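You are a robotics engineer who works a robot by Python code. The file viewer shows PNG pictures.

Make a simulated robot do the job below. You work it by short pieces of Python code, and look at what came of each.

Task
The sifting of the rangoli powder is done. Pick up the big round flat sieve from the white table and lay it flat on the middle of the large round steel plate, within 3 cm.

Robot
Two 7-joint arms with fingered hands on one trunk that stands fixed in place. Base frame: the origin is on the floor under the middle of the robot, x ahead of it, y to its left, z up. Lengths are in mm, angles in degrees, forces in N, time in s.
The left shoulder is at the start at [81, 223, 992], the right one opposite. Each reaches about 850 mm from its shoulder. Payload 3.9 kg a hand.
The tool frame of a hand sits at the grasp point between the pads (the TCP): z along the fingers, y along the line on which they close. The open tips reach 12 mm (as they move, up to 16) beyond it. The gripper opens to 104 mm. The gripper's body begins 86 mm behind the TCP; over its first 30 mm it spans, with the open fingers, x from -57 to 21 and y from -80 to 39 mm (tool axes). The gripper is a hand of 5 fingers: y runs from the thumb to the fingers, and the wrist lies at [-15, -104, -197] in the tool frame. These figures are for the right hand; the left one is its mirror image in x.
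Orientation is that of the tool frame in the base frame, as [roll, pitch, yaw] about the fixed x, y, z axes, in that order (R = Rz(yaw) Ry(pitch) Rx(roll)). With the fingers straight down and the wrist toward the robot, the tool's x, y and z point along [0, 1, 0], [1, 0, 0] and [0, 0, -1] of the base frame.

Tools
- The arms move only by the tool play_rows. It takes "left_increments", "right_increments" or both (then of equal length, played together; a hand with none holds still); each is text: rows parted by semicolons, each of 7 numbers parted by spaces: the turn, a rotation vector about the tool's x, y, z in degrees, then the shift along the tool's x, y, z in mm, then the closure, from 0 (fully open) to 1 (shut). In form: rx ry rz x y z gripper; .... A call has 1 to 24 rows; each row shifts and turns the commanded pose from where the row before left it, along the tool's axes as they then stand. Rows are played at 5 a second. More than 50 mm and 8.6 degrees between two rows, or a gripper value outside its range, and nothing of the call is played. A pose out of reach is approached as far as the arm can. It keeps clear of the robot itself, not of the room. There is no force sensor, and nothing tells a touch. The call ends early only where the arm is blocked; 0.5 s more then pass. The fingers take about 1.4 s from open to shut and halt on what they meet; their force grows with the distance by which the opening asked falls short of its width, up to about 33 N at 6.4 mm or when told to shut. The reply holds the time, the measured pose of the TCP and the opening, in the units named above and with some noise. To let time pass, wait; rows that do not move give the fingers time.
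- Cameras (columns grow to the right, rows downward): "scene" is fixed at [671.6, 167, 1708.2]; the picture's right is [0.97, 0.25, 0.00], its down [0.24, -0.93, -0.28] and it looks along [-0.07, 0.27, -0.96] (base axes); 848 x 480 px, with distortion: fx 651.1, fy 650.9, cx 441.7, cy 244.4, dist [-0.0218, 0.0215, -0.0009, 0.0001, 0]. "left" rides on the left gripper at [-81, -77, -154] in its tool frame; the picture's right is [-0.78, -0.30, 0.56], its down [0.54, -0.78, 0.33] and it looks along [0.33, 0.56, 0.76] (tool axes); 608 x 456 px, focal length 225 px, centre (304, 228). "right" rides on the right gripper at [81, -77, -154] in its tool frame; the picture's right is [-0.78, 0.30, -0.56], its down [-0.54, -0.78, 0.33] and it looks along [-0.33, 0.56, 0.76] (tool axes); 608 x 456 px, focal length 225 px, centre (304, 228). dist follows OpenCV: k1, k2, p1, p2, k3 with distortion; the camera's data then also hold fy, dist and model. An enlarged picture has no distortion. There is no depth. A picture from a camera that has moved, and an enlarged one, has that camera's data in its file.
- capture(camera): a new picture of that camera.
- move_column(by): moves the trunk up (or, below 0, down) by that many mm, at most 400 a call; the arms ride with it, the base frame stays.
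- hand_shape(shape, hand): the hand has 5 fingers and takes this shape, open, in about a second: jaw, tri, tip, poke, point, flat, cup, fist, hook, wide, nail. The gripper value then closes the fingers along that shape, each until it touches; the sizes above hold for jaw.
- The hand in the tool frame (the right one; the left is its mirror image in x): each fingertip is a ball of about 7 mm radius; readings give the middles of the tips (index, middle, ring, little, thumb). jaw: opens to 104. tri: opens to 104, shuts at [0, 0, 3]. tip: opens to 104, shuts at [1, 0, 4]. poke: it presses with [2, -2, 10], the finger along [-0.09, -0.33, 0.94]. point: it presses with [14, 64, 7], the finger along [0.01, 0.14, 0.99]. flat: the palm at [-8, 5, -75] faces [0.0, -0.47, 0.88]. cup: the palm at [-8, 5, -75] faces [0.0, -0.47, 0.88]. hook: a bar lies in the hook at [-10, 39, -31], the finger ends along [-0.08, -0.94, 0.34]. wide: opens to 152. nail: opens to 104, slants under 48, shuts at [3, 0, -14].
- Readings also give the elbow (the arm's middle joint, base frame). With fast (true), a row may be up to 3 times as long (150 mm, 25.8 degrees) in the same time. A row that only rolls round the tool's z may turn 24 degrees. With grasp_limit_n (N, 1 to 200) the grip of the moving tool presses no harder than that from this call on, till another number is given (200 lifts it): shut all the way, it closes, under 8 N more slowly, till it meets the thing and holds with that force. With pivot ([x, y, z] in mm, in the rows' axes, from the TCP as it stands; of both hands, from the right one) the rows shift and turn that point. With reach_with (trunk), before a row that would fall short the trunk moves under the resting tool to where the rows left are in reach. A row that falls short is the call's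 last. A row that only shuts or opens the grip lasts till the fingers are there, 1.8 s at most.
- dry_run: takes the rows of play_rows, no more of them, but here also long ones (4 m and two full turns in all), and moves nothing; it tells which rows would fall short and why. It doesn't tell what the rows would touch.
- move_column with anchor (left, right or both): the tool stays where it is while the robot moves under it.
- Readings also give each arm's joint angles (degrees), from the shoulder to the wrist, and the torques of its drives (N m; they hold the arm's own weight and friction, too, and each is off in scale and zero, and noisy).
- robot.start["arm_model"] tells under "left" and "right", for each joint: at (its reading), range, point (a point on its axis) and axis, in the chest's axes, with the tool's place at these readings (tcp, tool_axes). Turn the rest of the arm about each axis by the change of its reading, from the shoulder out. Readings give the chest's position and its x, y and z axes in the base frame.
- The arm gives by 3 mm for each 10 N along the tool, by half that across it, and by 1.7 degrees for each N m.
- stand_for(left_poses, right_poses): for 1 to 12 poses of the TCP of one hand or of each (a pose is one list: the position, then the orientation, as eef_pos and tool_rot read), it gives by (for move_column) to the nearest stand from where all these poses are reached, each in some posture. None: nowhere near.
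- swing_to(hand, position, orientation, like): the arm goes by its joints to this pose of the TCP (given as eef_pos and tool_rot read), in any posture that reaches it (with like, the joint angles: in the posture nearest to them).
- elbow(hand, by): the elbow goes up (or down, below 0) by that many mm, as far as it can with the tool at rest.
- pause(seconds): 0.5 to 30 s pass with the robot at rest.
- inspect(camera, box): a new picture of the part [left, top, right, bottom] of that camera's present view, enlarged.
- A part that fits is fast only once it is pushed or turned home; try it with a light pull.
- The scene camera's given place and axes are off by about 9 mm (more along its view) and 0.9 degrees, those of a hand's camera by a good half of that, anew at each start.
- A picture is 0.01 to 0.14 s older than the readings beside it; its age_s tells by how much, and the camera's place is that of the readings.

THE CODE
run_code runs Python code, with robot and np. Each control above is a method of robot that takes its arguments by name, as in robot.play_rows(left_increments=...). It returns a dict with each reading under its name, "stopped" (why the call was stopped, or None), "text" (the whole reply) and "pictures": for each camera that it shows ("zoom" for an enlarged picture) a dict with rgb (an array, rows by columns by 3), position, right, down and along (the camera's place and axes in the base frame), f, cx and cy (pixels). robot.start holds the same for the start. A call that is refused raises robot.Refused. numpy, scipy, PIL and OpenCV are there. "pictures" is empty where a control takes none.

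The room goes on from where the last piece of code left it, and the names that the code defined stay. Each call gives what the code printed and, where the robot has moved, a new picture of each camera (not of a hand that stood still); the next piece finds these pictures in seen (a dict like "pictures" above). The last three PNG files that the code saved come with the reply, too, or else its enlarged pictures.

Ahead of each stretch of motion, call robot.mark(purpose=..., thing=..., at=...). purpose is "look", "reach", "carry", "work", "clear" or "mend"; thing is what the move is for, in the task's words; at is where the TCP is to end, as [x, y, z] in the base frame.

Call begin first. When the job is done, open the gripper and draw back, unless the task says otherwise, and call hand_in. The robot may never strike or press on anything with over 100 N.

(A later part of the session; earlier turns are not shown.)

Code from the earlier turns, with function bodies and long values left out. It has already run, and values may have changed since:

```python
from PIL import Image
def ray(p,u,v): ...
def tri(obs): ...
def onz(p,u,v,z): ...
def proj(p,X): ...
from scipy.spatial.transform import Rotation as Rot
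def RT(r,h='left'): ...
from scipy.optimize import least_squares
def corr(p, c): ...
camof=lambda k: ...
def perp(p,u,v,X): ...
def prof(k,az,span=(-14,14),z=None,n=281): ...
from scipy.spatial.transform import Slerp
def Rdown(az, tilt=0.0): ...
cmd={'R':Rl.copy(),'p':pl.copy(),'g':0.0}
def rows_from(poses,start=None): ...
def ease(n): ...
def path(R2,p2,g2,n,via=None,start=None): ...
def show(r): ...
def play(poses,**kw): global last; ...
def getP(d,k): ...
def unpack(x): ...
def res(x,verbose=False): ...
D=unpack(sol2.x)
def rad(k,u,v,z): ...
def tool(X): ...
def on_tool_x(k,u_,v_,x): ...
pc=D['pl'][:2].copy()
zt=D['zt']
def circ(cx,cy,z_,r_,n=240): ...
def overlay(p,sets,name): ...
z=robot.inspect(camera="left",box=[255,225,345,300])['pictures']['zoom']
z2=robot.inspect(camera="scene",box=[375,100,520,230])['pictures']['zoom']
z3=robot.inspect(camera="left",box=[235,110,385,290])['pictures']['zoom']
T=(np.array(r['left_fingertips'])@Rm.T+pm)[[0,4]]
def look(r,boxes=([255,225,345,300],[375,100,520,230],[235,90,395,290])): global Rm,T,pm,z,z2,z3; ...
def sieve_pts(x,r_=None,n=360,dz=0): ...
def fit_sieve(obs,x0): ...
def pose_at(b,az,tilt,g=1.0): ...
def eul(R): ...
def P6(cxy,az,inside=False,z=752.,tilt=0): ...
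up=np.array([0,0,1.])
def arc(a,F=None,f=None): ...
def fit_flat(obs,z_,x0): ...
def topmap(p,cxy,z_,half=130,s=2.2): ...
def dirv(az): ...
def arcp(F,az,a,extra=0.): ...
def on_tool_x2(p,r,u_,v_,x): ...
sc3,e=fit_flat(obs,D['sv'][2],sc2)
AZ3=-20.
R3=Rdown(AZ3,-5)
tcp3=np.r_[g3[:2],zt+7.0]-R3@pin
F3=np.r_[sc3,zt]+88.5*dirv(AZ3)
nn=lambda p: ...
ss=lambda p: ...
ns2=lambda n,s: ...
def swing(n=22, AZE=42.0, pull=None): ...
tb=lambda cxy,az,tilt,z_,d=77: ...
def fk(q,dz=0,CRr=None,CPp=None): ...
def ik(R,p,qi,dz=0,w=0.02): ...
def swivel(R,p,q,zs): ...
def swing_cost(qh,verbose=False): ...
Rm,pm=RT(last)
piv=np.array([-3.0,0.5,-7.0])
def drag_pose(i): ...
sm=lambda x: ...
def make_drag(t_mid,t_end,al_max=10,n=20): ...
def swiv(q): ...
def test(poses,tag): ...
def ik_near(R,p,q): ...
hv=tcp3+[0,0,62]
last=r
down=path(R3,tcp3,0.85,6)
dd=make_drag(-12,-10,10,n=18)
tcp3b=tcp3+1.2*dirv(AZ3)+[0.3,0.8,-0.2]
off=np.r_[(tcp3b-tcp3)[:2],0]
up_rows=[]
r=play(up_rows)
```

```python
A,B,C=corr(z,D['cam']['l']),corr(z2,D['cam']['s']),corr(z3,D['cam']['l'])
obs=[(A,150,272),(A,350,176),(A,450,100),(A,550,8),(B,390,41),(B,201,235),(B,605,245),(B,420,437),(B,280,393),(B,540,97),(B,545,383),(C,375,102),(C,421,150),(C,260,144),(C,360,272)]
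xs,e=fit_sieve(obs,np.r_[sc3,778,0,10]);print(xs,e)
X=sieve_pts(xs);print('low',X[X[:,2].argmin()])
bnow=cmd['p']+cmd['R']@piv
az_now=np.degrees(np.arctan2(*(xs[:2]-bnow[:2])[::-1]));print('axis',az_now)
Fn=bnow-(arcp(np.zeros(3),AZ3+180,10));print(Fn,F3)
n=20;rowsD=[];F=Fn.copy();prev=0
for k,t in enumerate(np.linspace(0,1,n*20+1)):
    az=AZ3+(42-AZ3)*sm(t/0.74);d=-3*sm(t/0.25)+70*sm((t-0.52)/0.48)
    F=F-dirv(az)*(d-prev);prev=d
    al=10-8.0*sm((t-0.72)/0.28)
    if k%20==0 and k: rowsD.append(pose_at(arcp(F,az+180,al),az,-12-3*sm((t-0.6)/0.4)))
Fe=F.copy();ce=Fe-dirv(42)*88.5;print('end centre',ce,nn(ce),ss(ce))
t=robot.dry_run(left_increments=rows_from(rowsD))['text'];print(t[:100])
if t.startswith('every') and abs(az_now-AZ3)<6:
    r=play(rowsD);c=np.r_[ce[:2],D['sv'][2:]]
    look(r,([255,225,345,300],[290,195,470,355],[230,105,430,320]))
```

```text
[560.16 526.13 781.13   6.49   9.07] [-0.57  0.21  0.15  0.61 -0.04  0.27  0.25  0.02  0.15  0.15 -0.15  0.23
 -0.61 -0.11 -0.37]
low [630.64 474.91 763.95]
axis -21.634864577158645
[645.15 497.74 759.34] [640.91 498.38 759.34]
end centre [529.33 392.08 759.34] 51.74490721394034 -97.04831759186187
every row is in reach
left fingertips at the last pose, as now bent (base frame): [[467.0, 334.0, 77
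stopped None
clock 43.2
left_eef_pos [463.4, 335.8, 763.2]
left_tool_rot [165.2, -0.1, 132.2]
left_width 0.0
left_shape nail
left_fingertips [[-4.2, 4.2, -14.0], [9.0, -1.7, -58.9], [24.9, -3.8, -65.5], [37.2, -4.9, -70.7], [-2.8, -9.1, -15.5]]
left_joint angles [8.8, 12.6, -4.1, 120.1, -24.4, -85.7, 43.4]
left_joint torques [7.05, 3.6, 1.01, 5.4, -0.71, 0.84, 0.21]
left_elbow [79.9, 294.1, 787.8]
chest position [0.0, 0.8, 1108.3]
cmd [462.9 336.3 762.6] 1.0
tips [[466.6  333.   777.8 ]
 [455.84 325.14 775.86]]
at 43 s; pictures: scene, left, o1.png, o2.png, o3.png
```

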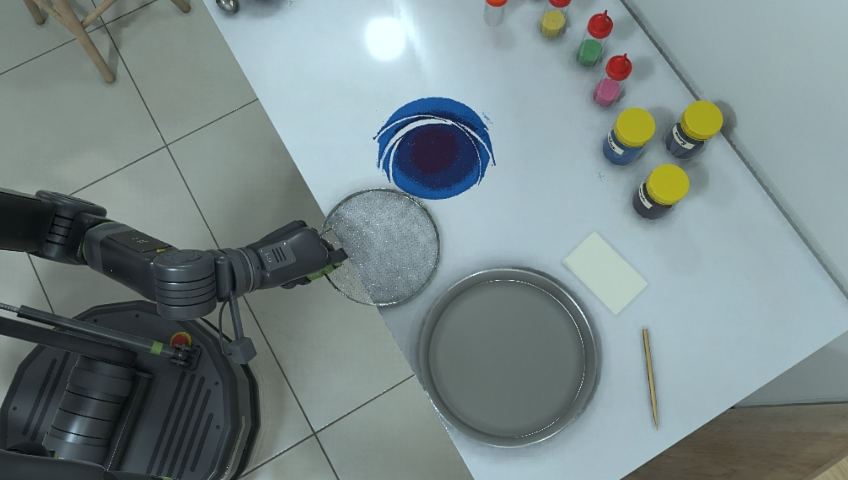

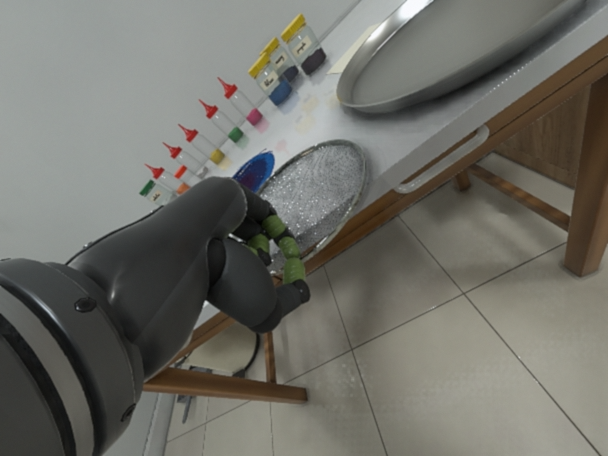

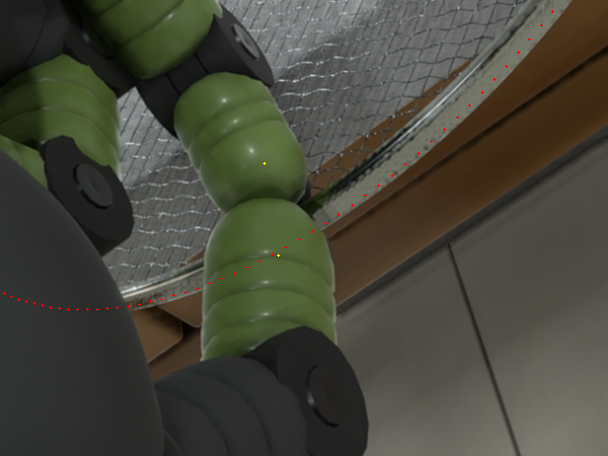

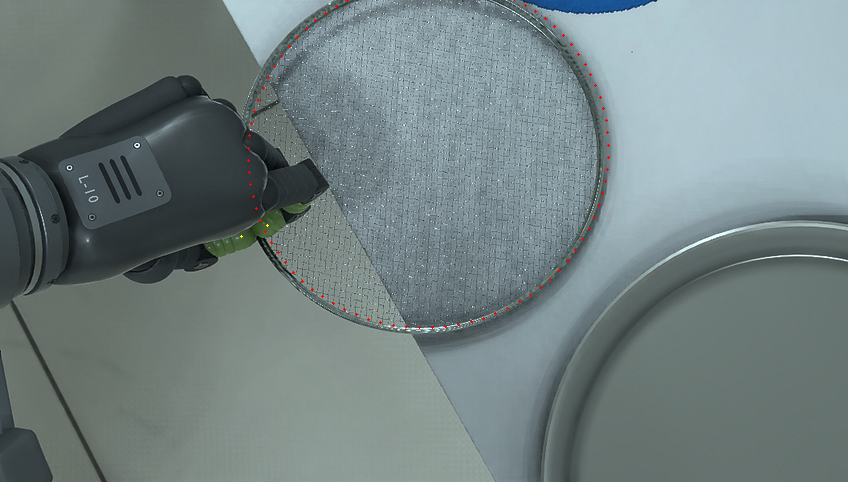

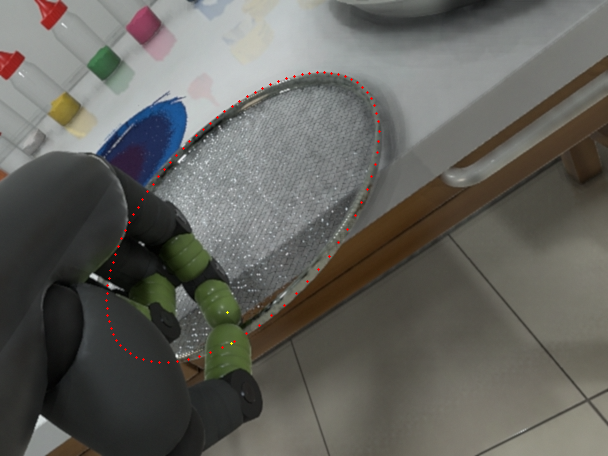

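```python
edge_r=last
A,B,C=corr(z,D['cam']['l']),corr(z2,D['cam']['s']),corr(z3,D['cam']['l'])
obs=[(A,150,281),(A,350,181),(A,450,97),(A,535,8),(B,602,160),(B,420,329),(B,300,288),(B,550,276),(B,270,65),(B,560,37),(C,325,76),(C,378,130),(C,230,113),(C,340,225)]
xs,e=fit_sieve(obs,np.r_[ce[:2],768,0,0]);print(xs,e)
X=sieve_pts(xs);print('low',X[X[:,2].argmin()],'high',X[X[:,2].argmax()]);m=T.mean(0);i=np.linalg.norm(X-m,axis=1).argmin();print('bead at pinch',X[i],(X[i]-pm)@Rm)
ce2=xs[:2].copy();print('n,s',nn(ce2),ss(ce2))
b=cmd['p']+cmd['R']@piv
YG=42.
rel=[pose_at(b-[0,0,3.5],42,-15),pose_at(b-[0,0,6],42,-15),pose_at(b-[0,0,6],42,-15,0.85)]
preg=(Rdown(YG,-86),np.r_[ce2-122*dirv(YG)[:2],762],0.85)
st=rel[-1]
ret=path(preg[0],preg[1],0.85,15,via=[st[1]+[0,0,45],np.r_[ce2-135*dirv(YG)[:2],800]],start=st)
test(rel+ret,'release+turn')
test([st,preg,tb(ce2,YG,-86,760,78),tb(ce2,YG,-86,840,78),tb(pc,25,-78,860),tb(pc,25,-75,815),tb(pc,25,-45,795),tb(pc,25,-15,780)],'rest')
for R,p,g in ret[:8]:
    tp=np.array([[-3,15,-14],[-3,-15,-15.5]])@R.T+p
    print([ (round(np.linalg.norm(t[:2]-ce2),1),round(t[2]-zt,1)) for t in tp])
```

```text
[527.5  390.38 767.33  -0.88   2.82] [-0.92  0.25  0.31  0.61 -0.66  0.17  1.36 -0.27 -0.97  1.   -0.17 -0.25
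 -0.04 -1.6 ]
low [612.3  416.3  762.75] high [442.7  364.45 771.91]
bead at pinch [462.66 329.85 771.46] [-3.89 -2.28 -9.15]
n,s 49.24521847426638 -96.95794387430375
release+turn every row is in reach
rest every row is in reach
[(np.float64(73.7), np.float64(16.5)), (np.float64(102.9), np.float64(9.8))]
[(np.float64(74.8), np.float64(21.5)), (np.float64(103.7), np.float64(13.5))]
[(np.float64(77.2), np.float64(28.5)), (np.float64(105.5), np.float64(18.4))]
[(np.float64(81.4), np.float64(36.0)), (np.float64(108.7), np.float64(23.5))]
[(np.float64(87.7), np.float64(43.0)), (np.float64(113.5), np.float64(27.7))]
[(np.float64(95.6), np.float64(48.3)), (np.float64(119.6), np.float64(30.1))]
[(np.float64(104.6), np.float64(51.2)), (np.float64(126.2), np.float64(30.3))]
[(np.float64(113.8), np.float64(51.3)), (np.float64(132.6), np.float64(27.9))]
at 43 s; pictures: scene
```

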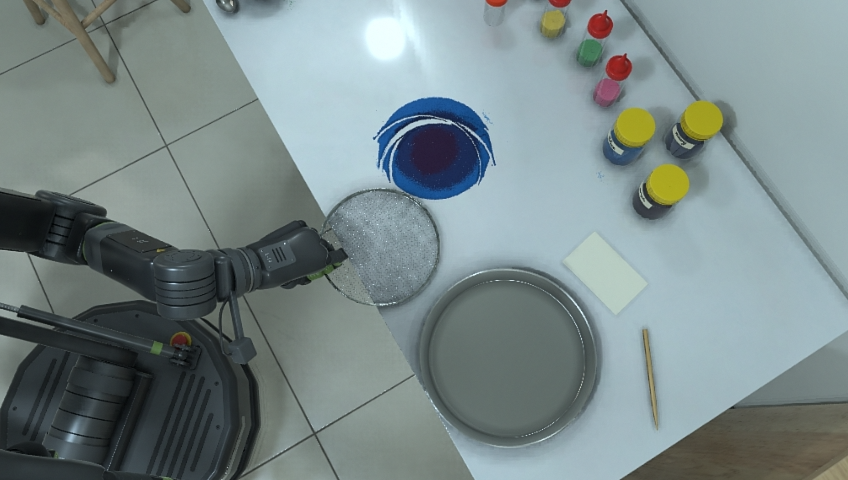

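```python
r=play(rel)
robot.mark(purpose="reach",thing="big round flat sieve",at=[float(t) for t in tb(ce2,YG,-86,760,78)[1]])
r=play(ret)
if r['stopped'] is None and np.linalg.norm(np.array(r['left_eef_pos'])-cmd['p'])<6:
    r=robot.hand_shape(shape="tri",hand="left");show(r);last=r;cmd['g']=0.0
c=np.r_[ce2,D['sv'][2:]]
look(r,([200,130,420,300],[280,170,460,330],[230,170,380,360]))
```

```text
stopped None
clock 45.1
left_eef_pos [462.5, 335.3, 758.6]
left_tool_rot [165.2, -0.1, 132.2]
left_width 15.4
left_shape nail
left_fingertips [[-2.8, 14.9, -14.3], [7.8, -3.5, -47.7], [25.3, -8.9, -57.7], [36.0, -8.9, -63.8], [-2.5, -14.5, -14.7]]
left_joint angles [8.3, 12.5, -4.1, 119.5, -24.6, -84.7, 43.9]
left_joint torques [7.37, 3.57, 1.08, 5.04, -0.63, 0.71, 0.17]
left_elbow [73.1, 290.0, 786.4]
chest position [0.0, 0.8, 1108.4]
cmd [462.9 336.3 756.6] 0.85
stopped None
clock 49.1
left_eef_pos [438.4, 308.4, 761.0]
left_tool_rot [94.0, 0.0, 131.8]
left_width 15.5
left_shape nail
left_fingertips [[-2.8, 14.9, -14.3], [8.0, -3.9, -46.8], [24.0, -6.6, -55.5], [36.0, -9.2, -62.3], [-2.9, -15.0, -15.1]]
left_joint angles [-0.4, 15.9, -27.9, 83.8, -116.8, -83.2, 117.8]
left_joint torques [4.79, 2.51, 1.22, 4.52, -0.82, -0.63, 0.24]
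left_elbow [22.7, 304.4, 788.2]
chest position [-0.4, 0.6, 1108.4]
cmd [436.8 308.7 762. ] 0.85
stopped None
clock 50.0
left_eef_pos [438.5, 308.4, 761.2]
left_tool_rot [93.9, 0.0, 132.0]
left_width 96.0
left_shape tri
left_fingertips [[-7.4, 56.8, 2.2], [9.1, 55.4, 5.5], [24.0, -6.6, -55.5], [36.0, -9.2, -62.3], [-1.5, -57.7, 1.4]]
left_joint angles [-0.3, 15.9, -27.9, 83.8, -116.8, -83.2, 117.7]
left_joint torques [4.74, 3.04, 0.88, 4.68, -0.82, -0.56, 0.15]
left_elbow [22.7, 304.4, 788.2]
chest position [-0.4, 0.6, 1108.4]
tips [[447.95 306.95 817.72]
 [437.63 305.59 703.54]]
at 52 s; pictures: scene, left, o1.png, o2.png, o3.png
```

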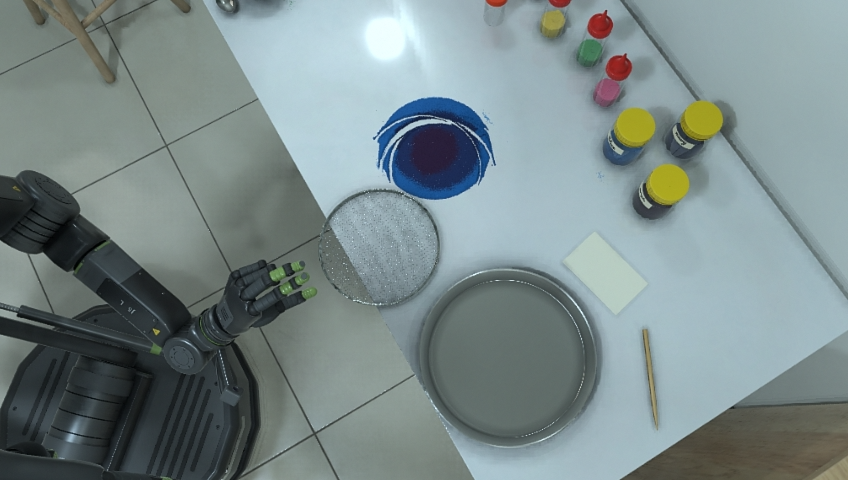

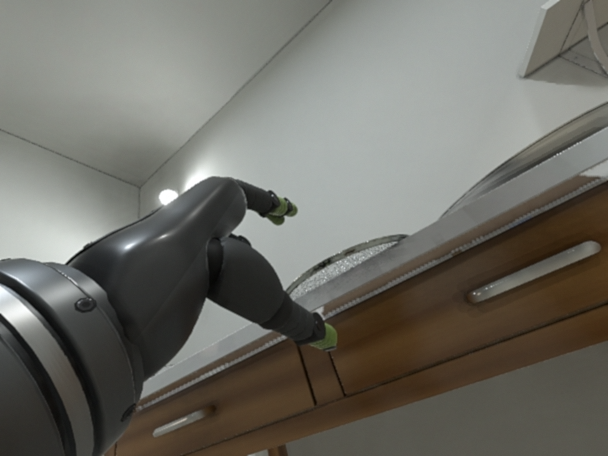

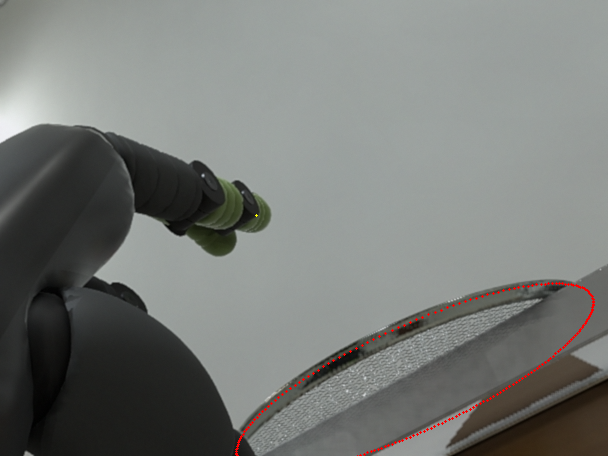

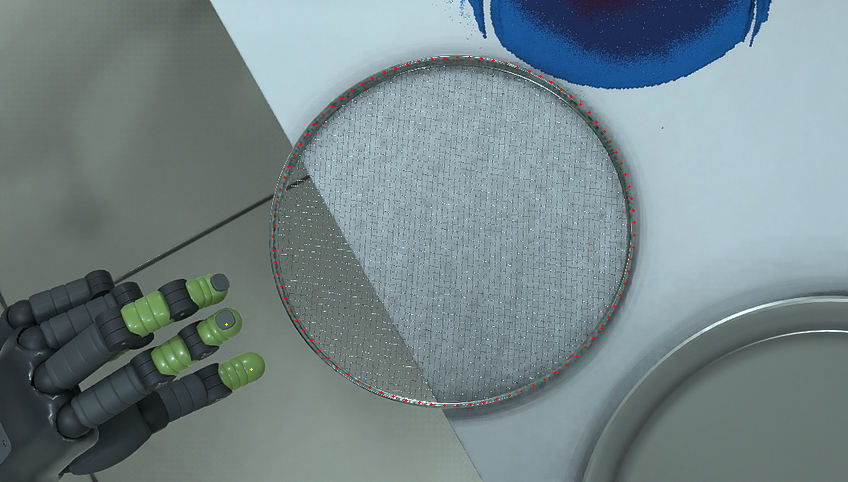

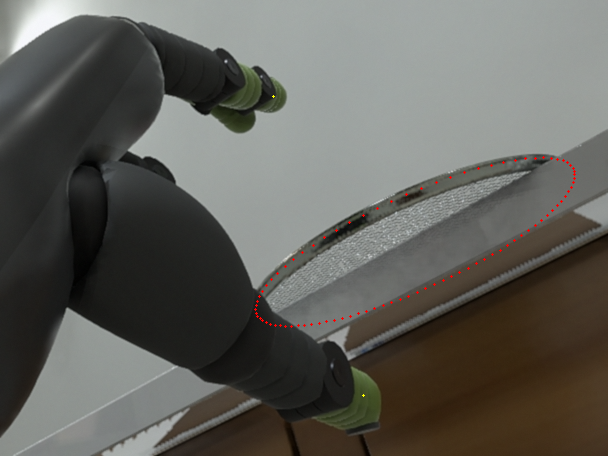

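```python
B=corr(z2,D['cam']['s'])
ce3,e=fit_flat([(B,455,57),(B,273,235),(B,633,235),(B,450,405),(B,320,118),(B,580,358),(B,325,355),(B,585,110)],zt+6.3,ce2);print(ce3,e)
Rgr=Rdown(YG,-86)
ofs=np.array(last['left_eef_pos'])-cmd['p'];print('offset',ofs)
tg=np.r_[ce3-80.5*dirv(YG)[:2],zt+1.3]-ofs*[0.7,0.7,0.7]
pp=path(Rgr,tg,0.68,8)
pp=[(R,p,0.68) for R,p,g in pp]
r=play(pp,grasp_limit_n=200)
c=np.r_[ce3,zt+6.3,D['sv'][3]]
look(r,([240,195,360,315],[280,200,400,310],[200,150,400,360]))
print([(round(np.linalg.norm(t[:2]-ce3),1),round(t[2]-zt,1)) for t in (np.array(r['left_fingertips'])@Rm.T+pm)])
```

```text
[527.79 389.96] [ 0.23  0.19 -0.56 -0.35 -0.04  1.73 -0.5  -0.39]
offset [ 1.67 -0.34 -0.8 ]
stopped None
clock 55.7
left_eef_pos [467.1, 335.4, 761.3]
left_tool_rot [93.9, 0.0, 132.0]
left_width 31.5
left_shape tri
left_fingertips [[-7.7, 23.6, 4.1], [9.4, 24.7, 3.5], [24.6, -6.7, -55.2], [36.1, -8.1, -60.9], [-0.2, -24.7, 2.7]]
left_joint angles [3.7, 17.5, -26.4, 79.7, -114.4, -80.9, 120.4]
left_joint torques [5.1, 3.86, 1.11, 4.93, -0.79, -0.53, 0.13]
left_elbow [46.1, 312.5, 792.7]
chest position [-0.2, 0.7, 1108.4]
cmd [466.8 336.3 761.2] 0.68
tips [[476.49 333.49 784.57]
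 [467.99 335.93 736.47]]
[(np.float64(76.3), np.float64(25.2)), (np.float64(77.0), np.float64(26.4)), (np.float64(139.3), np.float64(-1.0)), (np.float64(147.4), np.float64(-2.0)), (np.float64(80.6), np.float64(-22.9))]
at 56 s; pictures: scene, left, o1.png, o2.png, o3.png
```

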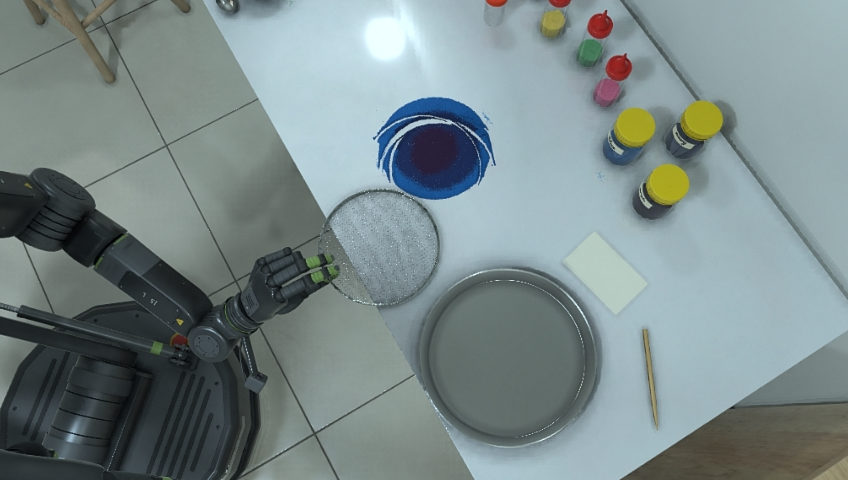

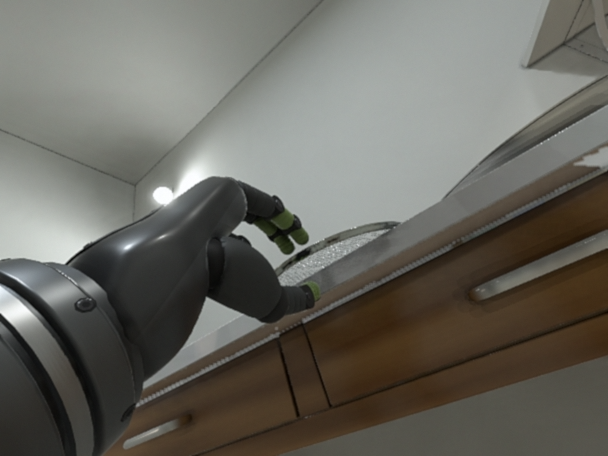

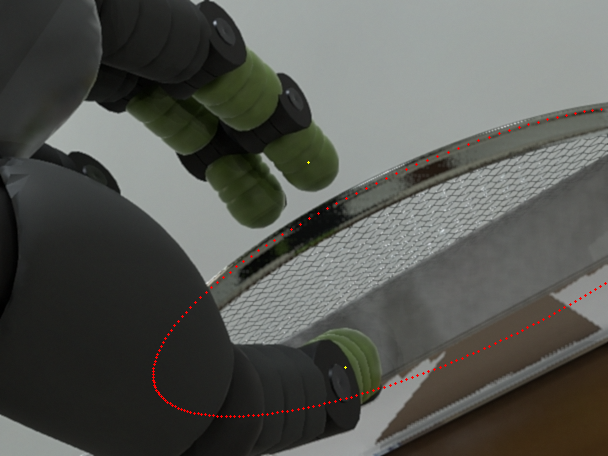

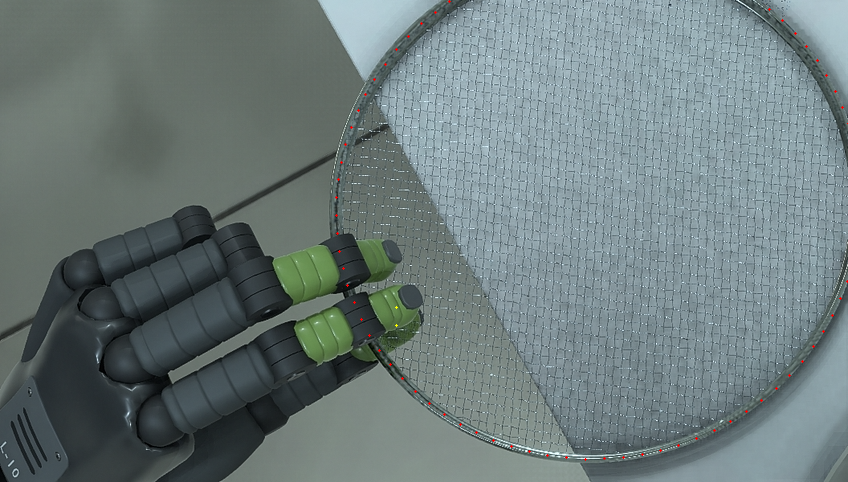

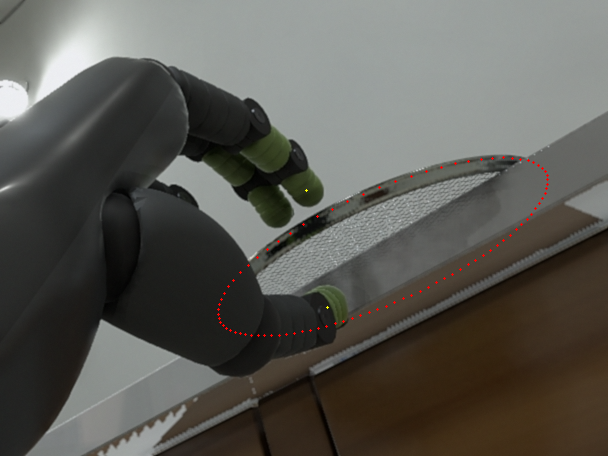

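```python
tg2=tg+1.5*dirv(YG)
r=play([(Rgr,tg2,0.8),(Rgr,tg2,1.0)],grasp_limit_n=200)
robot.mark(purpose="carry",thing="big round flat sieve",at=[float(t) for t in tb(pc,25,-15,780)[1]])
r=play(path(Rdown(YG,-90),tg2+[0,0,55],1.0,7))
look(r,([240,195,360,315],[280,160,470,330],[200,130,460,360]))
```

```text
stopped None
clock 57.4
left_eef_pos [468.1, 337.0, 762.2]
left_tool_rot [94.0, 0.1, 132.0]
left_width 0.0
left_shape tri
left_fingertips [[-8.9, 3.9, 4.2], [9.4, 5.2, 2.5], [24.7, -6.4, -56.8], [36.0, -8.6, -62.3], [-0.6, -6.3, 2.0]]
left_joint angles [3.9, 17.5, -26.3, 79.5, -114.4, -80.9, 120.5]
left_joint torques [5.79, 3.37, 1.22, 4.11, -0.7, -0.56, 0.21]
left_elbow [45.9, 313.7, 790.5]
chest position [-0.3, 0.7, 1108.5]
cmd [467.9 337.3 761.2] 1.0
stopped None
clock 59.3
left_eef_pos [467.7, 337.2, 815.6]
left_tool_rot [90.1, 0.0, 132.0]
left_width 0.0
left_shape tri
left_fingertips [[-8.5, 2.3, 4.2], [7.9, 5.0, 3.5], [25.2, -5.0, -65.4], [36.6, -5.5, -69.7], [-0.6, -6.3, 2.0]]
left_joint angles [2.9, 20.2, -25.4, 88.9, -114.7, -78.8, 114.6]
left_joint torques [6.32, 3.49, 1.65, 4.47, -0.99, -0.67, 0.24]
left_elbow [41.1, 330.7, 793.0]
chest position [-0.2, 0.8, 1108.4]
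cmd [467.9 337.3 816.2] 1.0
tips [[476.51 333.7  817.89]
 [469.58 338.09 809.3 ]]
at 59 s; pictures: scene, left, o1.png, o2.png, o3.png
```

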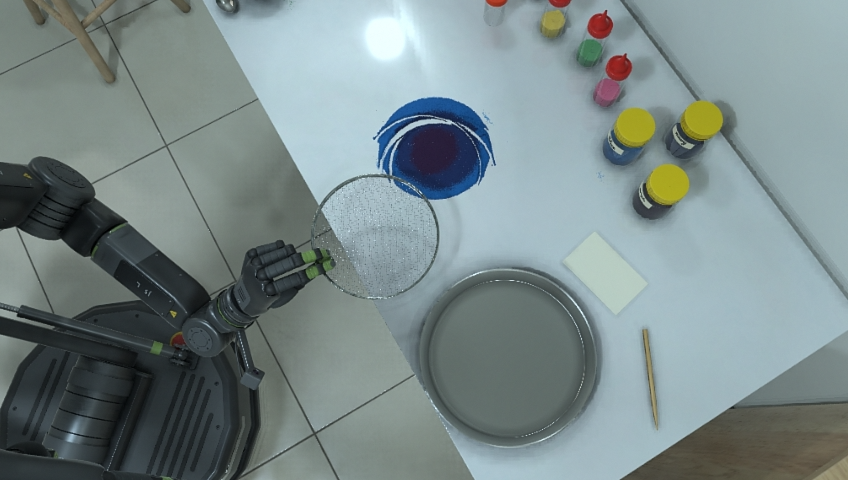

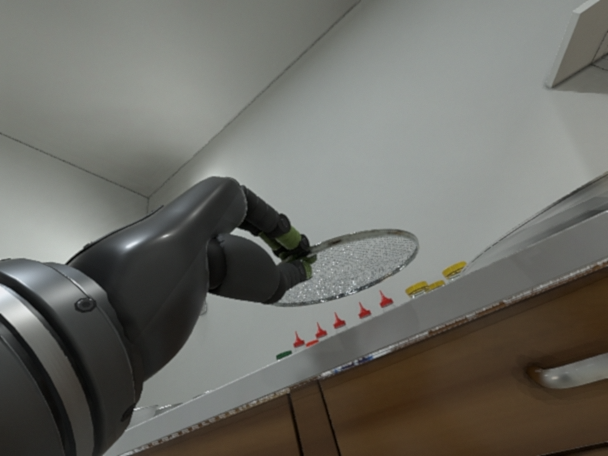

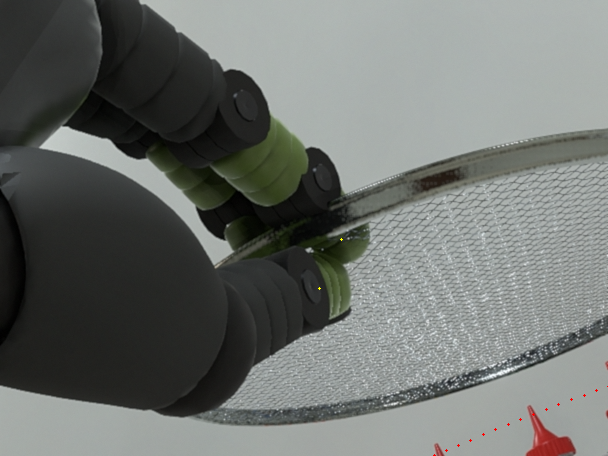

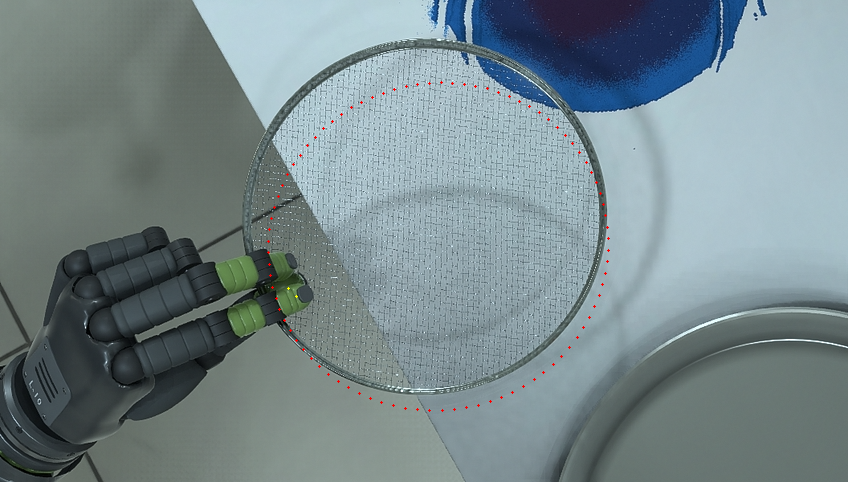

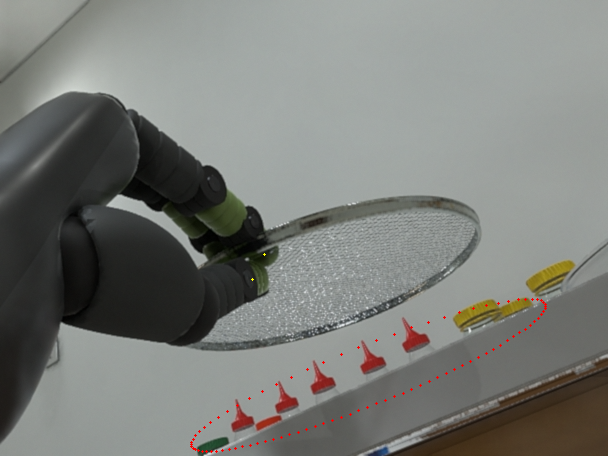

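```python
held=last
A,B,C=corr(z,D['cam']['l']),corr(z2,D['cam']['s']),corr(z3,D['cam']['l'])
obsB=[(B,425,42),(B,246,215),(B,605,215),(B,425,391),(B,298,93),(B,552,92),(B,552,340),(B,320,358)]
obsC=[(C,420,197),(C,300,219),(C,479,225),(A,420,168),(A,560,136),(C,240,345),(C,360,316),(C,440,277)]
def fit3(obs,x0):
    def f(x):
        X=sieve_pts(x,n=3000);out=[]
        for p,uu,vv in obs:
            uv=proj(p,X);d=np.linalg.norm(uv-[uu,vv],axis=1);i=d.argmin();t=uv[(i+1)%3000]-uv[i-1];t/=np.linalg.norm(t)
            w=np.array([uu,vv])-uv[i];out.append((w[0]*t[1]-w[1]*t[0])*np.linalg.norm(X[i]-p['position'])/p['f'])
        return np.array(out)
    s=least_squares(f,x0,loss='soft_l1',diff_step=None,x_scale=1.0);return s.x,s.fun
xs,e=fit3(obsB+obsC,np.r_[ce3,815,0.1,0.1]);print(xs,e)
Rs_=Rot.from_rotvec([xs[3],xs[4],0],degrees=True).as_matrix()
cen_t=(xs[:3]-pm)@Rm;nrm_t=Rs_[:,2]@Rm;print('centre in tool',cen_t,'normal',nrm_t)
overlay(C,[(sieve_pts(xs,n=120),(255,0,0))],'o1.png')
for nm,(uu,vv),xx in [('IP disc',(312,287),(-7,-8,-9)),('thumb tip',(335,285),(0,)),('prox low',(280,350),(0,2,4)),('MCP low',(200,412),(0,3,6)),('thenar low',(100,403),(0,4,8)),('thenar low2',(0,385),(0,4,8))]:
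    print(nm,[on_tool_x2(z,held,uu,vv,x) for x in xx])
zz=robot.inspect(camera="right",box=[0,100,110,215])['pictures']['zoom'];Image.fromarray(zz['rgb']).save('o2.png')
```

```text
[526.53 390.16 820.08   2.98   3.09] [ 0.65  0.43  0.14  0.18 -0.12  0.66 -0.29  0.6  -0.17 -0.07 -0.57  0.23
 -0.02  0.03 -0.72  0.57]
centre in tool [-0.    4.62 79.15] normal [-0.07  1.    0.  ]
IP disc [array([ -7. , -12.7, -12.8]), array([ -8. , -13.6, -14.7]), array([ -9. , -14.5, -16.6])]
thumb tip [array([ 0. , -3.2, 11. ])]
prox low [array([  0. , -23.7, -19.7]), array([  2. , -22.3, -16.4]), array([  4. , -20.8, -13.2])]
MCP low [array([  0., -38., -47.]), array([  3. , -36.4, -43.2]), array([  6. , -34.7, -39.3])]
thenar low [array([  0. , -38.4, -67.5]), array([  4. , -36.2, -63.4]), array([  8. , -34. , -59.2])]
thenar low2 [array([  0. , -37.5, -83.4]), array([  4. , -35.3, -80.1]), array([  8. , -33.1, -76.8])]
at 59 s; pictures: o1.png, o2.png
```

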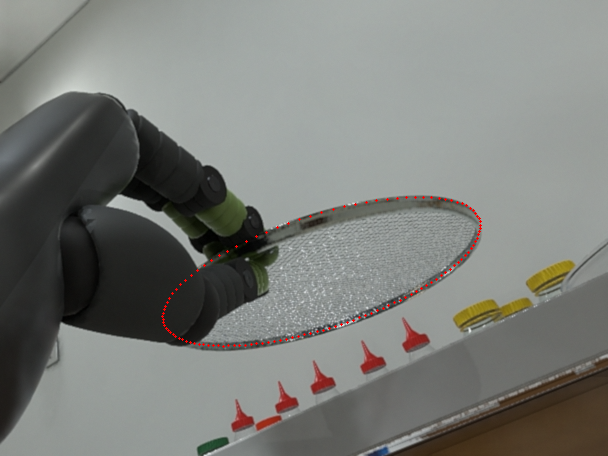

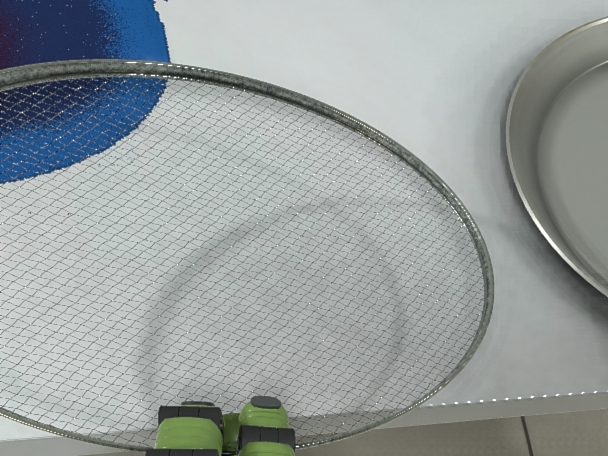

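```python
YP=32.;fP=dirv(YP);zf=zt+1.5;AL=18.
Rn=Rot.from_rotvec([0,0,4.0],degrees=True).as_matrix()     # sieve frame -> tool (y -> normal)
print(Rn@[0,1,0],nrm_t)
a_=np.linspace(0,2*np.pi,120,endpoint=False)
ring_t=cen_t+np.stack([89*np.sin(a_),np.full(120,-6.1),89*np.cos(a_)],1)@Rn.T   # bottom edge in tool frame
Rtd=Rdown(YP,-(90-AL))@Rn.T
Ffar=np.r_[pc,zf]+(7+88.7)*fP
ptd=Ffar-Rtd@ring_t[0];print('touch-down TCP',ptd)
hand_t=np.array([[0,-18,2],[0,-25,-18],[0,-40,-47],[0,-41,-67],[0,-42,-84],[20,-80,-86],[-20,-80,-86],[57,-80,-100],[-81,-92,-140]])
def clearance(X):
    out=[]
    for p in X:
        rr=np.linalg.norm(p[:2]-pc)
        d=np.hypot(max(0,-nn(p)),max(0,p[2]-zt))
        for s in np.linspace(0,1,6): d=min(d,np.hypot(rr-(111+12*s),p[2]-(zt+2+19.5*s)))
        out.append(d)
    return min(out)
hovP=ptd+[0,0,15]
st=(cmd['R'],cmd['p'],1.0);n=18;pp=[]
sl=Slerp([0,1],Rot.from_matrix([cmd['R'],Rtd]))
for (R,p,g),s in zip(path(Rtd,hovP,1.0,n,via=[cmd['p']+[60,-45,45],hovP+[-25,15,45]]),ease(n)):
    pp.append((sl(min(1,s**2)).as_matrix(),p,1.0))
for R,p,g in pp+[(Rtd,ptd,1)]: print(p.round(0),'sieve',round(clearance(ring_t@R.T+p),1),'hand',round(clearance(hand_t@R.T+p),1))
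t=robot.dry_run(left_increments=rows_from(pp+[(Rtd,ptd,1),tb(pc,YP,-45,795,60),tb(pc,YP,-15,783,50),tb(pc,YP,-15,880,90)]))['text'];print(t[:150])
```

```text
[-0.07  1.    0.  ] [-0.07  1.    0.  ]
touch-down TCP [692.85 245.82 814.23]
[470. 336. 817.] sieve 43.9 hand 48.9
[474. 333. 821.] sieve 42.3 hand 51.1
[482. 328. 826.] sieve 41.2 hand 54.4
[494. 321. 832.] sieve 43.2 hand 58.4
[509. 313. 838.] sieve 48.8 hand 62.9
[527. 305. 844.] sieve 55.1 hand 67.3
[548. 297. 850.] sieve 59.9 hand 69.4
[571. 288. 854.] sieve 61.9 hand 70.7
[594. 280. 856.] sieve 61.5 hand 64.7
[616. 273. 857.] sieve 58.7 hand 58.7
[636. 266. 856.] sieve 53.8 hand 53.3
[654. 261. 853.] sieve 47.5 hand 46.3
[668. 256. 849.] sieve 40.5 hand 40.2
[678. 252. 844.] sieve 33.8 hand 35.5
[685. 249. 838.] sieve 28.9 hand 31.5
[690. 247. 834.] sieve 24.2 hand 28.2
[692. 246. 830.] sieve 18.6 hand 25.9
[693. 246. 829.] sieve 16.5 hand 25.1
[693. 246. 814.] sieve 1.5 hand 10.2
every row is in reach
left fingertips at the last pose, as now bent (base frame): [[679.0, 227.0, 877.0], [671.0, 242.0, 878.0], [639.0, 242.0, 941.0]
at 59 s; pictures: scene
```

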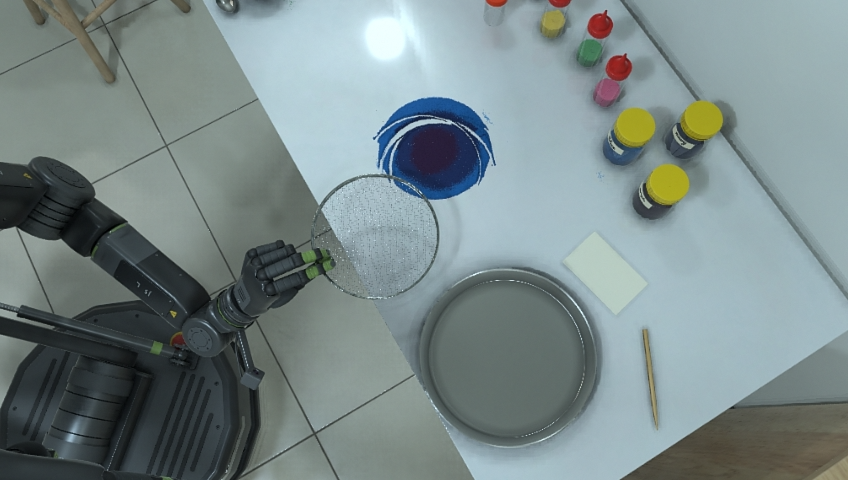

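```python
r=play(pp)
c=D['pl']
look(r,([240,195,360,315],[395,255,615,460],[230,130,500,360]))
```

```text
stopped None
clock 63.8
left_eef_pos [694.4, 245.7, 829.4]
left_tool_rot [108.3, 3.7, 123.2]
left_width 0.0
left_shape tri
left_fingertips [[-8.5, 2.3, 4.2], [9.9, 5.6, 2.9], [24.5, -4.5, -65.4], [36.6, -5.5, -69.7], [-0.6, -6.3, 2.0]]
left_joint angles [36.1, 4.6, -28.0, 60.3, -97.1, -59.5, 110.3]
left_joint torques [14.35, 0.83, 1.28, 5.67, -0.87, -0.39, 0.12]
left_elbow [220.6, 242.2, 829.4]
chest position [1.5, -0.1, 1107.9]
cmd [692.9 245.8 829.2] 1.0
tips [[702.95 241.23 830.81]
 [694.9  244.8  822.84]]
at 64 s; pictures: scene, left, o1.png, o2.png, o3.png
```

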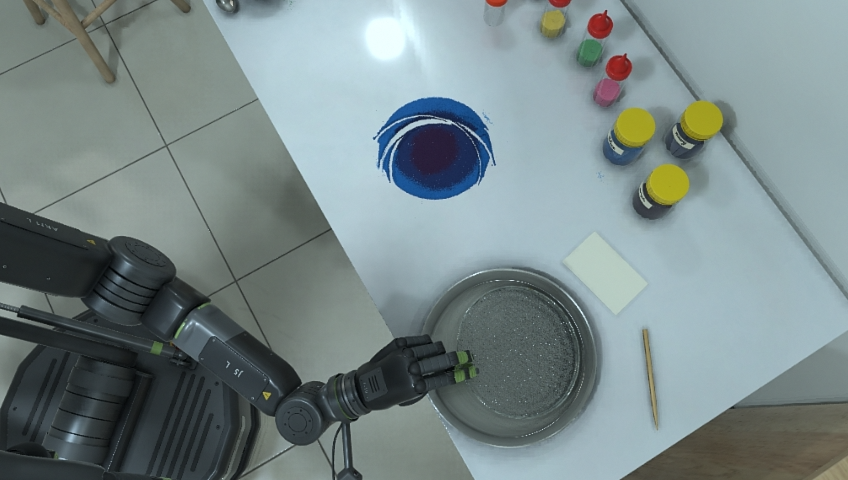

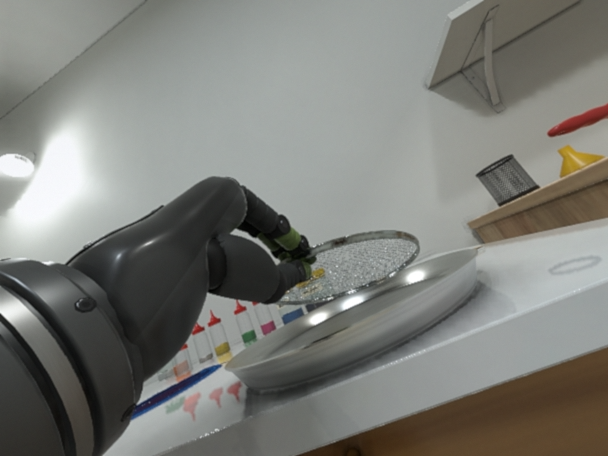

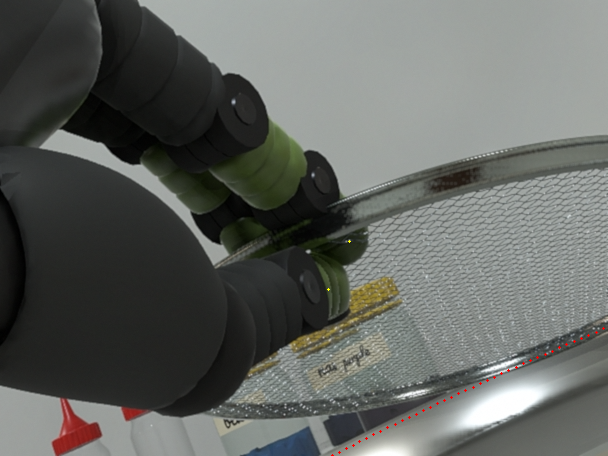

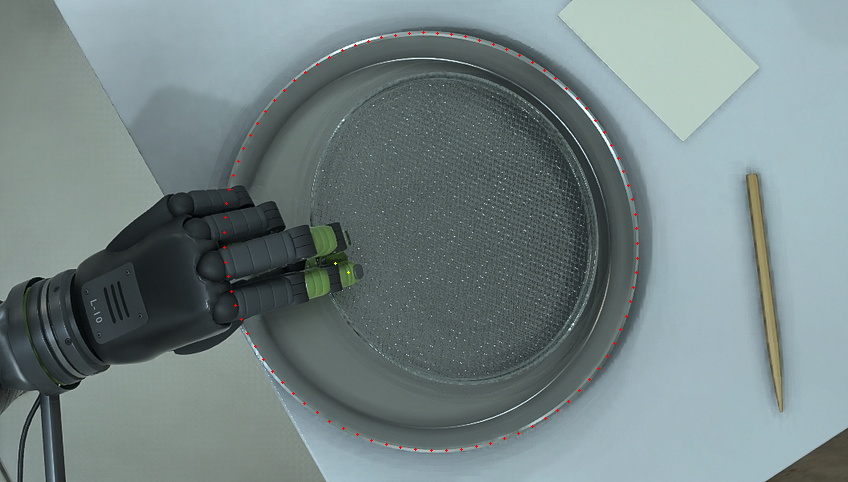

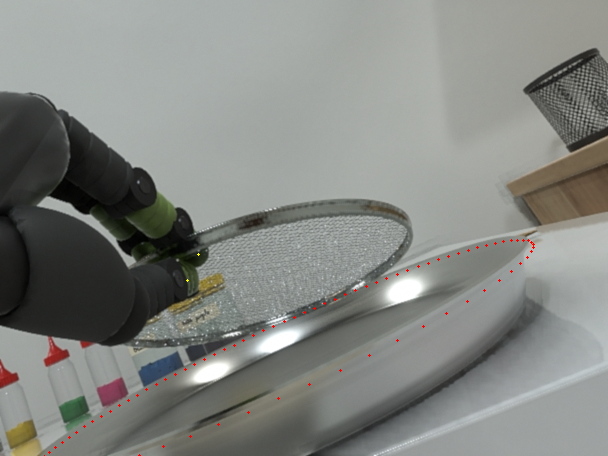

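```python
over=last
A,B,C=corr(z,D['cam']['l']),corr(z2,D['cam']['s']),corr(z3,D['cam']['l'])
obs=[(B,445,75),(B,314,205),(B,595,235),(B,470,381),(B,560,130),(B,350,115),(B,555,347),(B,370,345),(C,350,202),(C,410,232),(C,250,215),(A,420,172),(A,560,143),(C,170,342),(C,290,316),(A,260,410)]
x0=np.r_[pm+Rm@cen_t,-9.5,15.3]
xs,e=fit3(obs,x0);print(x0,xs,e)
Rs_=Rot.from_rotvec([xs[3],xs[4],0],degrees=True).as_matrix();print('in tool',(xs[:3]-pm)@Rm,Rs_[:,2]@Rm)
Xb=sieve_pts(xs,89,dz=-6.1);lo=Xb[Xb[:,2].argmin()];print('low corner',lo,'along',(lo[:2]-pc)@fP[:2],'gap',lo[2]-zf)
lat=np.array([-fP[1],fP[0],0]);print('centre along/lateral',(xs[:2]-pc)@fP[:2],(xs[:2]-pc)@lat[:2])
```

```text
[759.22 286.53 808.97  -9.5   15.3 ] [758.83 286.51 809.86  -8.45  15.99] [ 0.52  0.23  0.57  0.23 -2.61  0.42 -0.34 -1.65 -1.11 -0.75  0.34  0.62
 -0.22 -0.07  0.26  0.21]
in tool [ 0.14  5.36 78.55] [-0.09  1.   -0.  ]
low corner [831.85 325.36 776.44] along 96.26634916078487 gap 15.591690351266266
centre along/lateral 13.756353137243742 -0.768129955588247
at 64 s; pictures: none, as the robot has not moved
```

```python
ofs=np.array(over['left_eef_pos'])-cmd['p']
Ff=np.r_[lo[:2],zf]-np.r_[ofs[:2],0]          # far corner, in commanded coordinates
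Ff=Ff-lat*((Ff[:2]+ofs[:2]-pc)@lat[:2])
ptd=cmd['p']-[0,0,16.0]
def ball_t(g): return np.array([-0.5,-57.7+48.5*g,2.5])
def ball_at(phi,hb):
    def geo(al):
        ba=(90-phi)-14.;e=10.
        if ba<al: e=10+8*np.radians(al-ba);ba=al
        a,b=np.radians(al),np.radians(ba)
        Cc=np.array([-177.5*np.cos(a),zf+177.5*np.sin(a)])
        return Cc-(e*np.array([-np.cos(b),np.sin(b)])+8*np.array([np.sin(b),np.cos(b)]))
    al=least_squares(lambda x:geo(x[0])[1]-(zt+hb),[12.]).x[0];q=geo(al)
    return np.r_[Ff[:2],0]+fP*q[0]+up*q[1],al
b_now=ptd+Rtd@ball_t(0.99);hb0=b_now[2]-zt-2.5
print('ball now',b_now,'model',ball_at(72,hb0+2.5))
lower=path(Rtd,ptd,1.0,4)
g0=0.87
b0_,al=ball_at(72,hb0);openrow=[(Rtd,b0_-Rtd@ball_t(g0),g0)]
roll=[];n=12
for k,s in enumerate(ease(n)):
    phi=72-57*s;hb=13+(hb0-13)*(1-s)**1.15;g=g0-(g0-0.42)*(k+1)/n
    R=Rdown(YP,-phi)@Rot.from_rotvec([0,0,-4*(1-s)],degrees=True).as_matrix()
    b,al=ball_at(phi,hb);roll.append((R,b-R@ball_t(g),g))
    th=(hand_t[:5]+[0,ball_t(g)[1]+9.5,0])@R.T+roll[-1][1]+ofs
    fing=np.array([0,56-47*g,4])@R.T+roll[-1][1]+ofs
    mesh=zf+2+(lo[:2]@fP[:2]-fing[:2]@fP[:2])*np.tan(np.radians(al))
    print(round(phi),'al',round(al,1),'ball along',round((b[:2]+ofs[:2]-pc)@fP[:2],1),'h',round(hb,1),'thumb clr',round(clearance(th),1),'body',round(clearance(hand_t[5:]@R.T+roll[-1][1]),1),'finger gap',round(fing[2]-7-mesh,1))
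Re,pe,ge=roll[-1]
back=path(Re,pe-13*fP,ge,4,start=roll[-1])
test(lower+openrow+roll+back,'release')
```

```text
ball now [692.97 244.51 803.3 ] model (array([690.93, 246.08, 803.3 ]), np.float64(17.6027891974851))
71 al 16.5 ball along -65.1 h 40.8 thumb clr 7.0 body 37.8 finger gap 18.3
68 al 15.8 ball along -66.1 h 39.0 thumb clr 8.2 body 41.1 finger gap 21.6
63 al 14.8 ball along -67.5 h 36.4 thumb clr 10.6 body 46.2 finger gap 24.3
57 al 13.8 ball along -69.2 h 33.1 thumb clr 13.7 body 52.5 finger gap 25.3
51 al 12.9 ball along -71.2 h 29.5 thumb clr 17.1 body 58.0 finger gap 24.7
44 al 11.8 ball along -73.3 h 25.8 thumb clr 20.5 body 61.2 finger gap 22.8
36 al 10.8 ball along -75.5 h 22.2 thumb clr 17.8 body 64.0 finger gap 19.7
30 al 9.8 ball along -77.5 h 19.0 thumb clr 15.4 body 66.3 finger gap 15.8
24 al 9.0 ball along -79.2 h 16.4 thumb clr 13.5 body 68.1 finger gap 11.6
19 al 8.3 ball along -80.6 h 14.4 thumb clr 12.3 body 69.5 finger gap 7.9
16 al 7.9 ball along -81.4 h 13.3 thumb clr 11.6 body 70.4 finger gap 5.7
15 al 7.8 ball along -81.7 h 13.0 thumb clr 11.5 body 70.6 finger gap 5.7
release every row is in reach
at 64 s; pictures: scene
```

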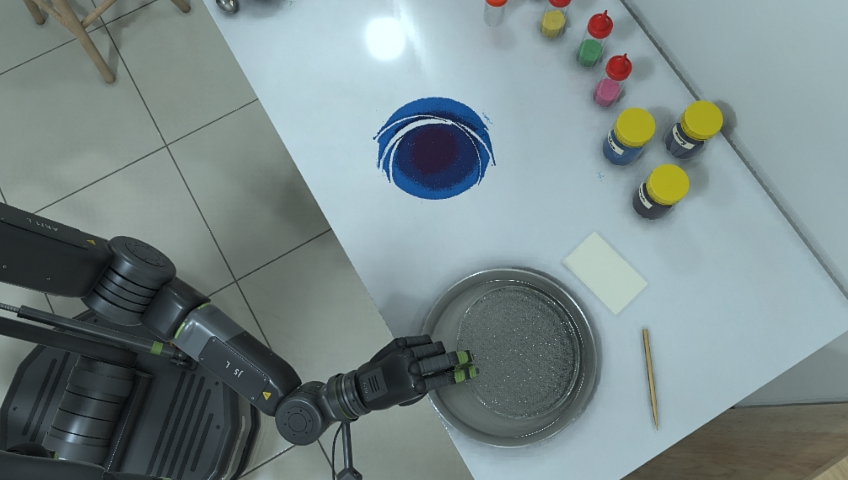

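```python
dl=np.r_[(b_now-ball_at(72,hb0+2.5)[0])[:2],0]
sh=lambda L:[(R,p+dl,g) for R,p,g in L]
openrow,roll,back=sh(openrow),sh(roll),sh(back)
r=play(lower+openrow+roll)
look(r,([250,200,400,360],[395,255,615,460],[200,90,480,380]))
```

```text
stopped None
clock 67.7
left_eef_pos [709.1, 254.4, 786.0]
left_tool_rot [165.0, 0.2, 122.1]
left_width 60.6
left_shape tri
left_fingertips [[-8.8, 37.0, 4.2], [9.1, 37.2, 3.5], [25.0, -6.7, -55.4], [36.4, -7.7, -62.5], [0.4, -38.5, 3.4]]
left_joint angles [51.1, 8.7, -22.8, 64.7, -16.5, -70.0, 51.0]
left_joint torques [15.33, 0.78, 1.21, 3.74, -0.19, 0.19, 0.11]
left_elbow [283.1, 265.9, 891.5]
chest position [0.9, 2.0, 1110.9]
cmd [707.7 254.3 784.4] 0.42
tips [[744.96 266.53 791.55]
 [678.15 235.41 772.75]]
at 68 s; pictures: scene, left, o1.png, o2.png, o3.png
```

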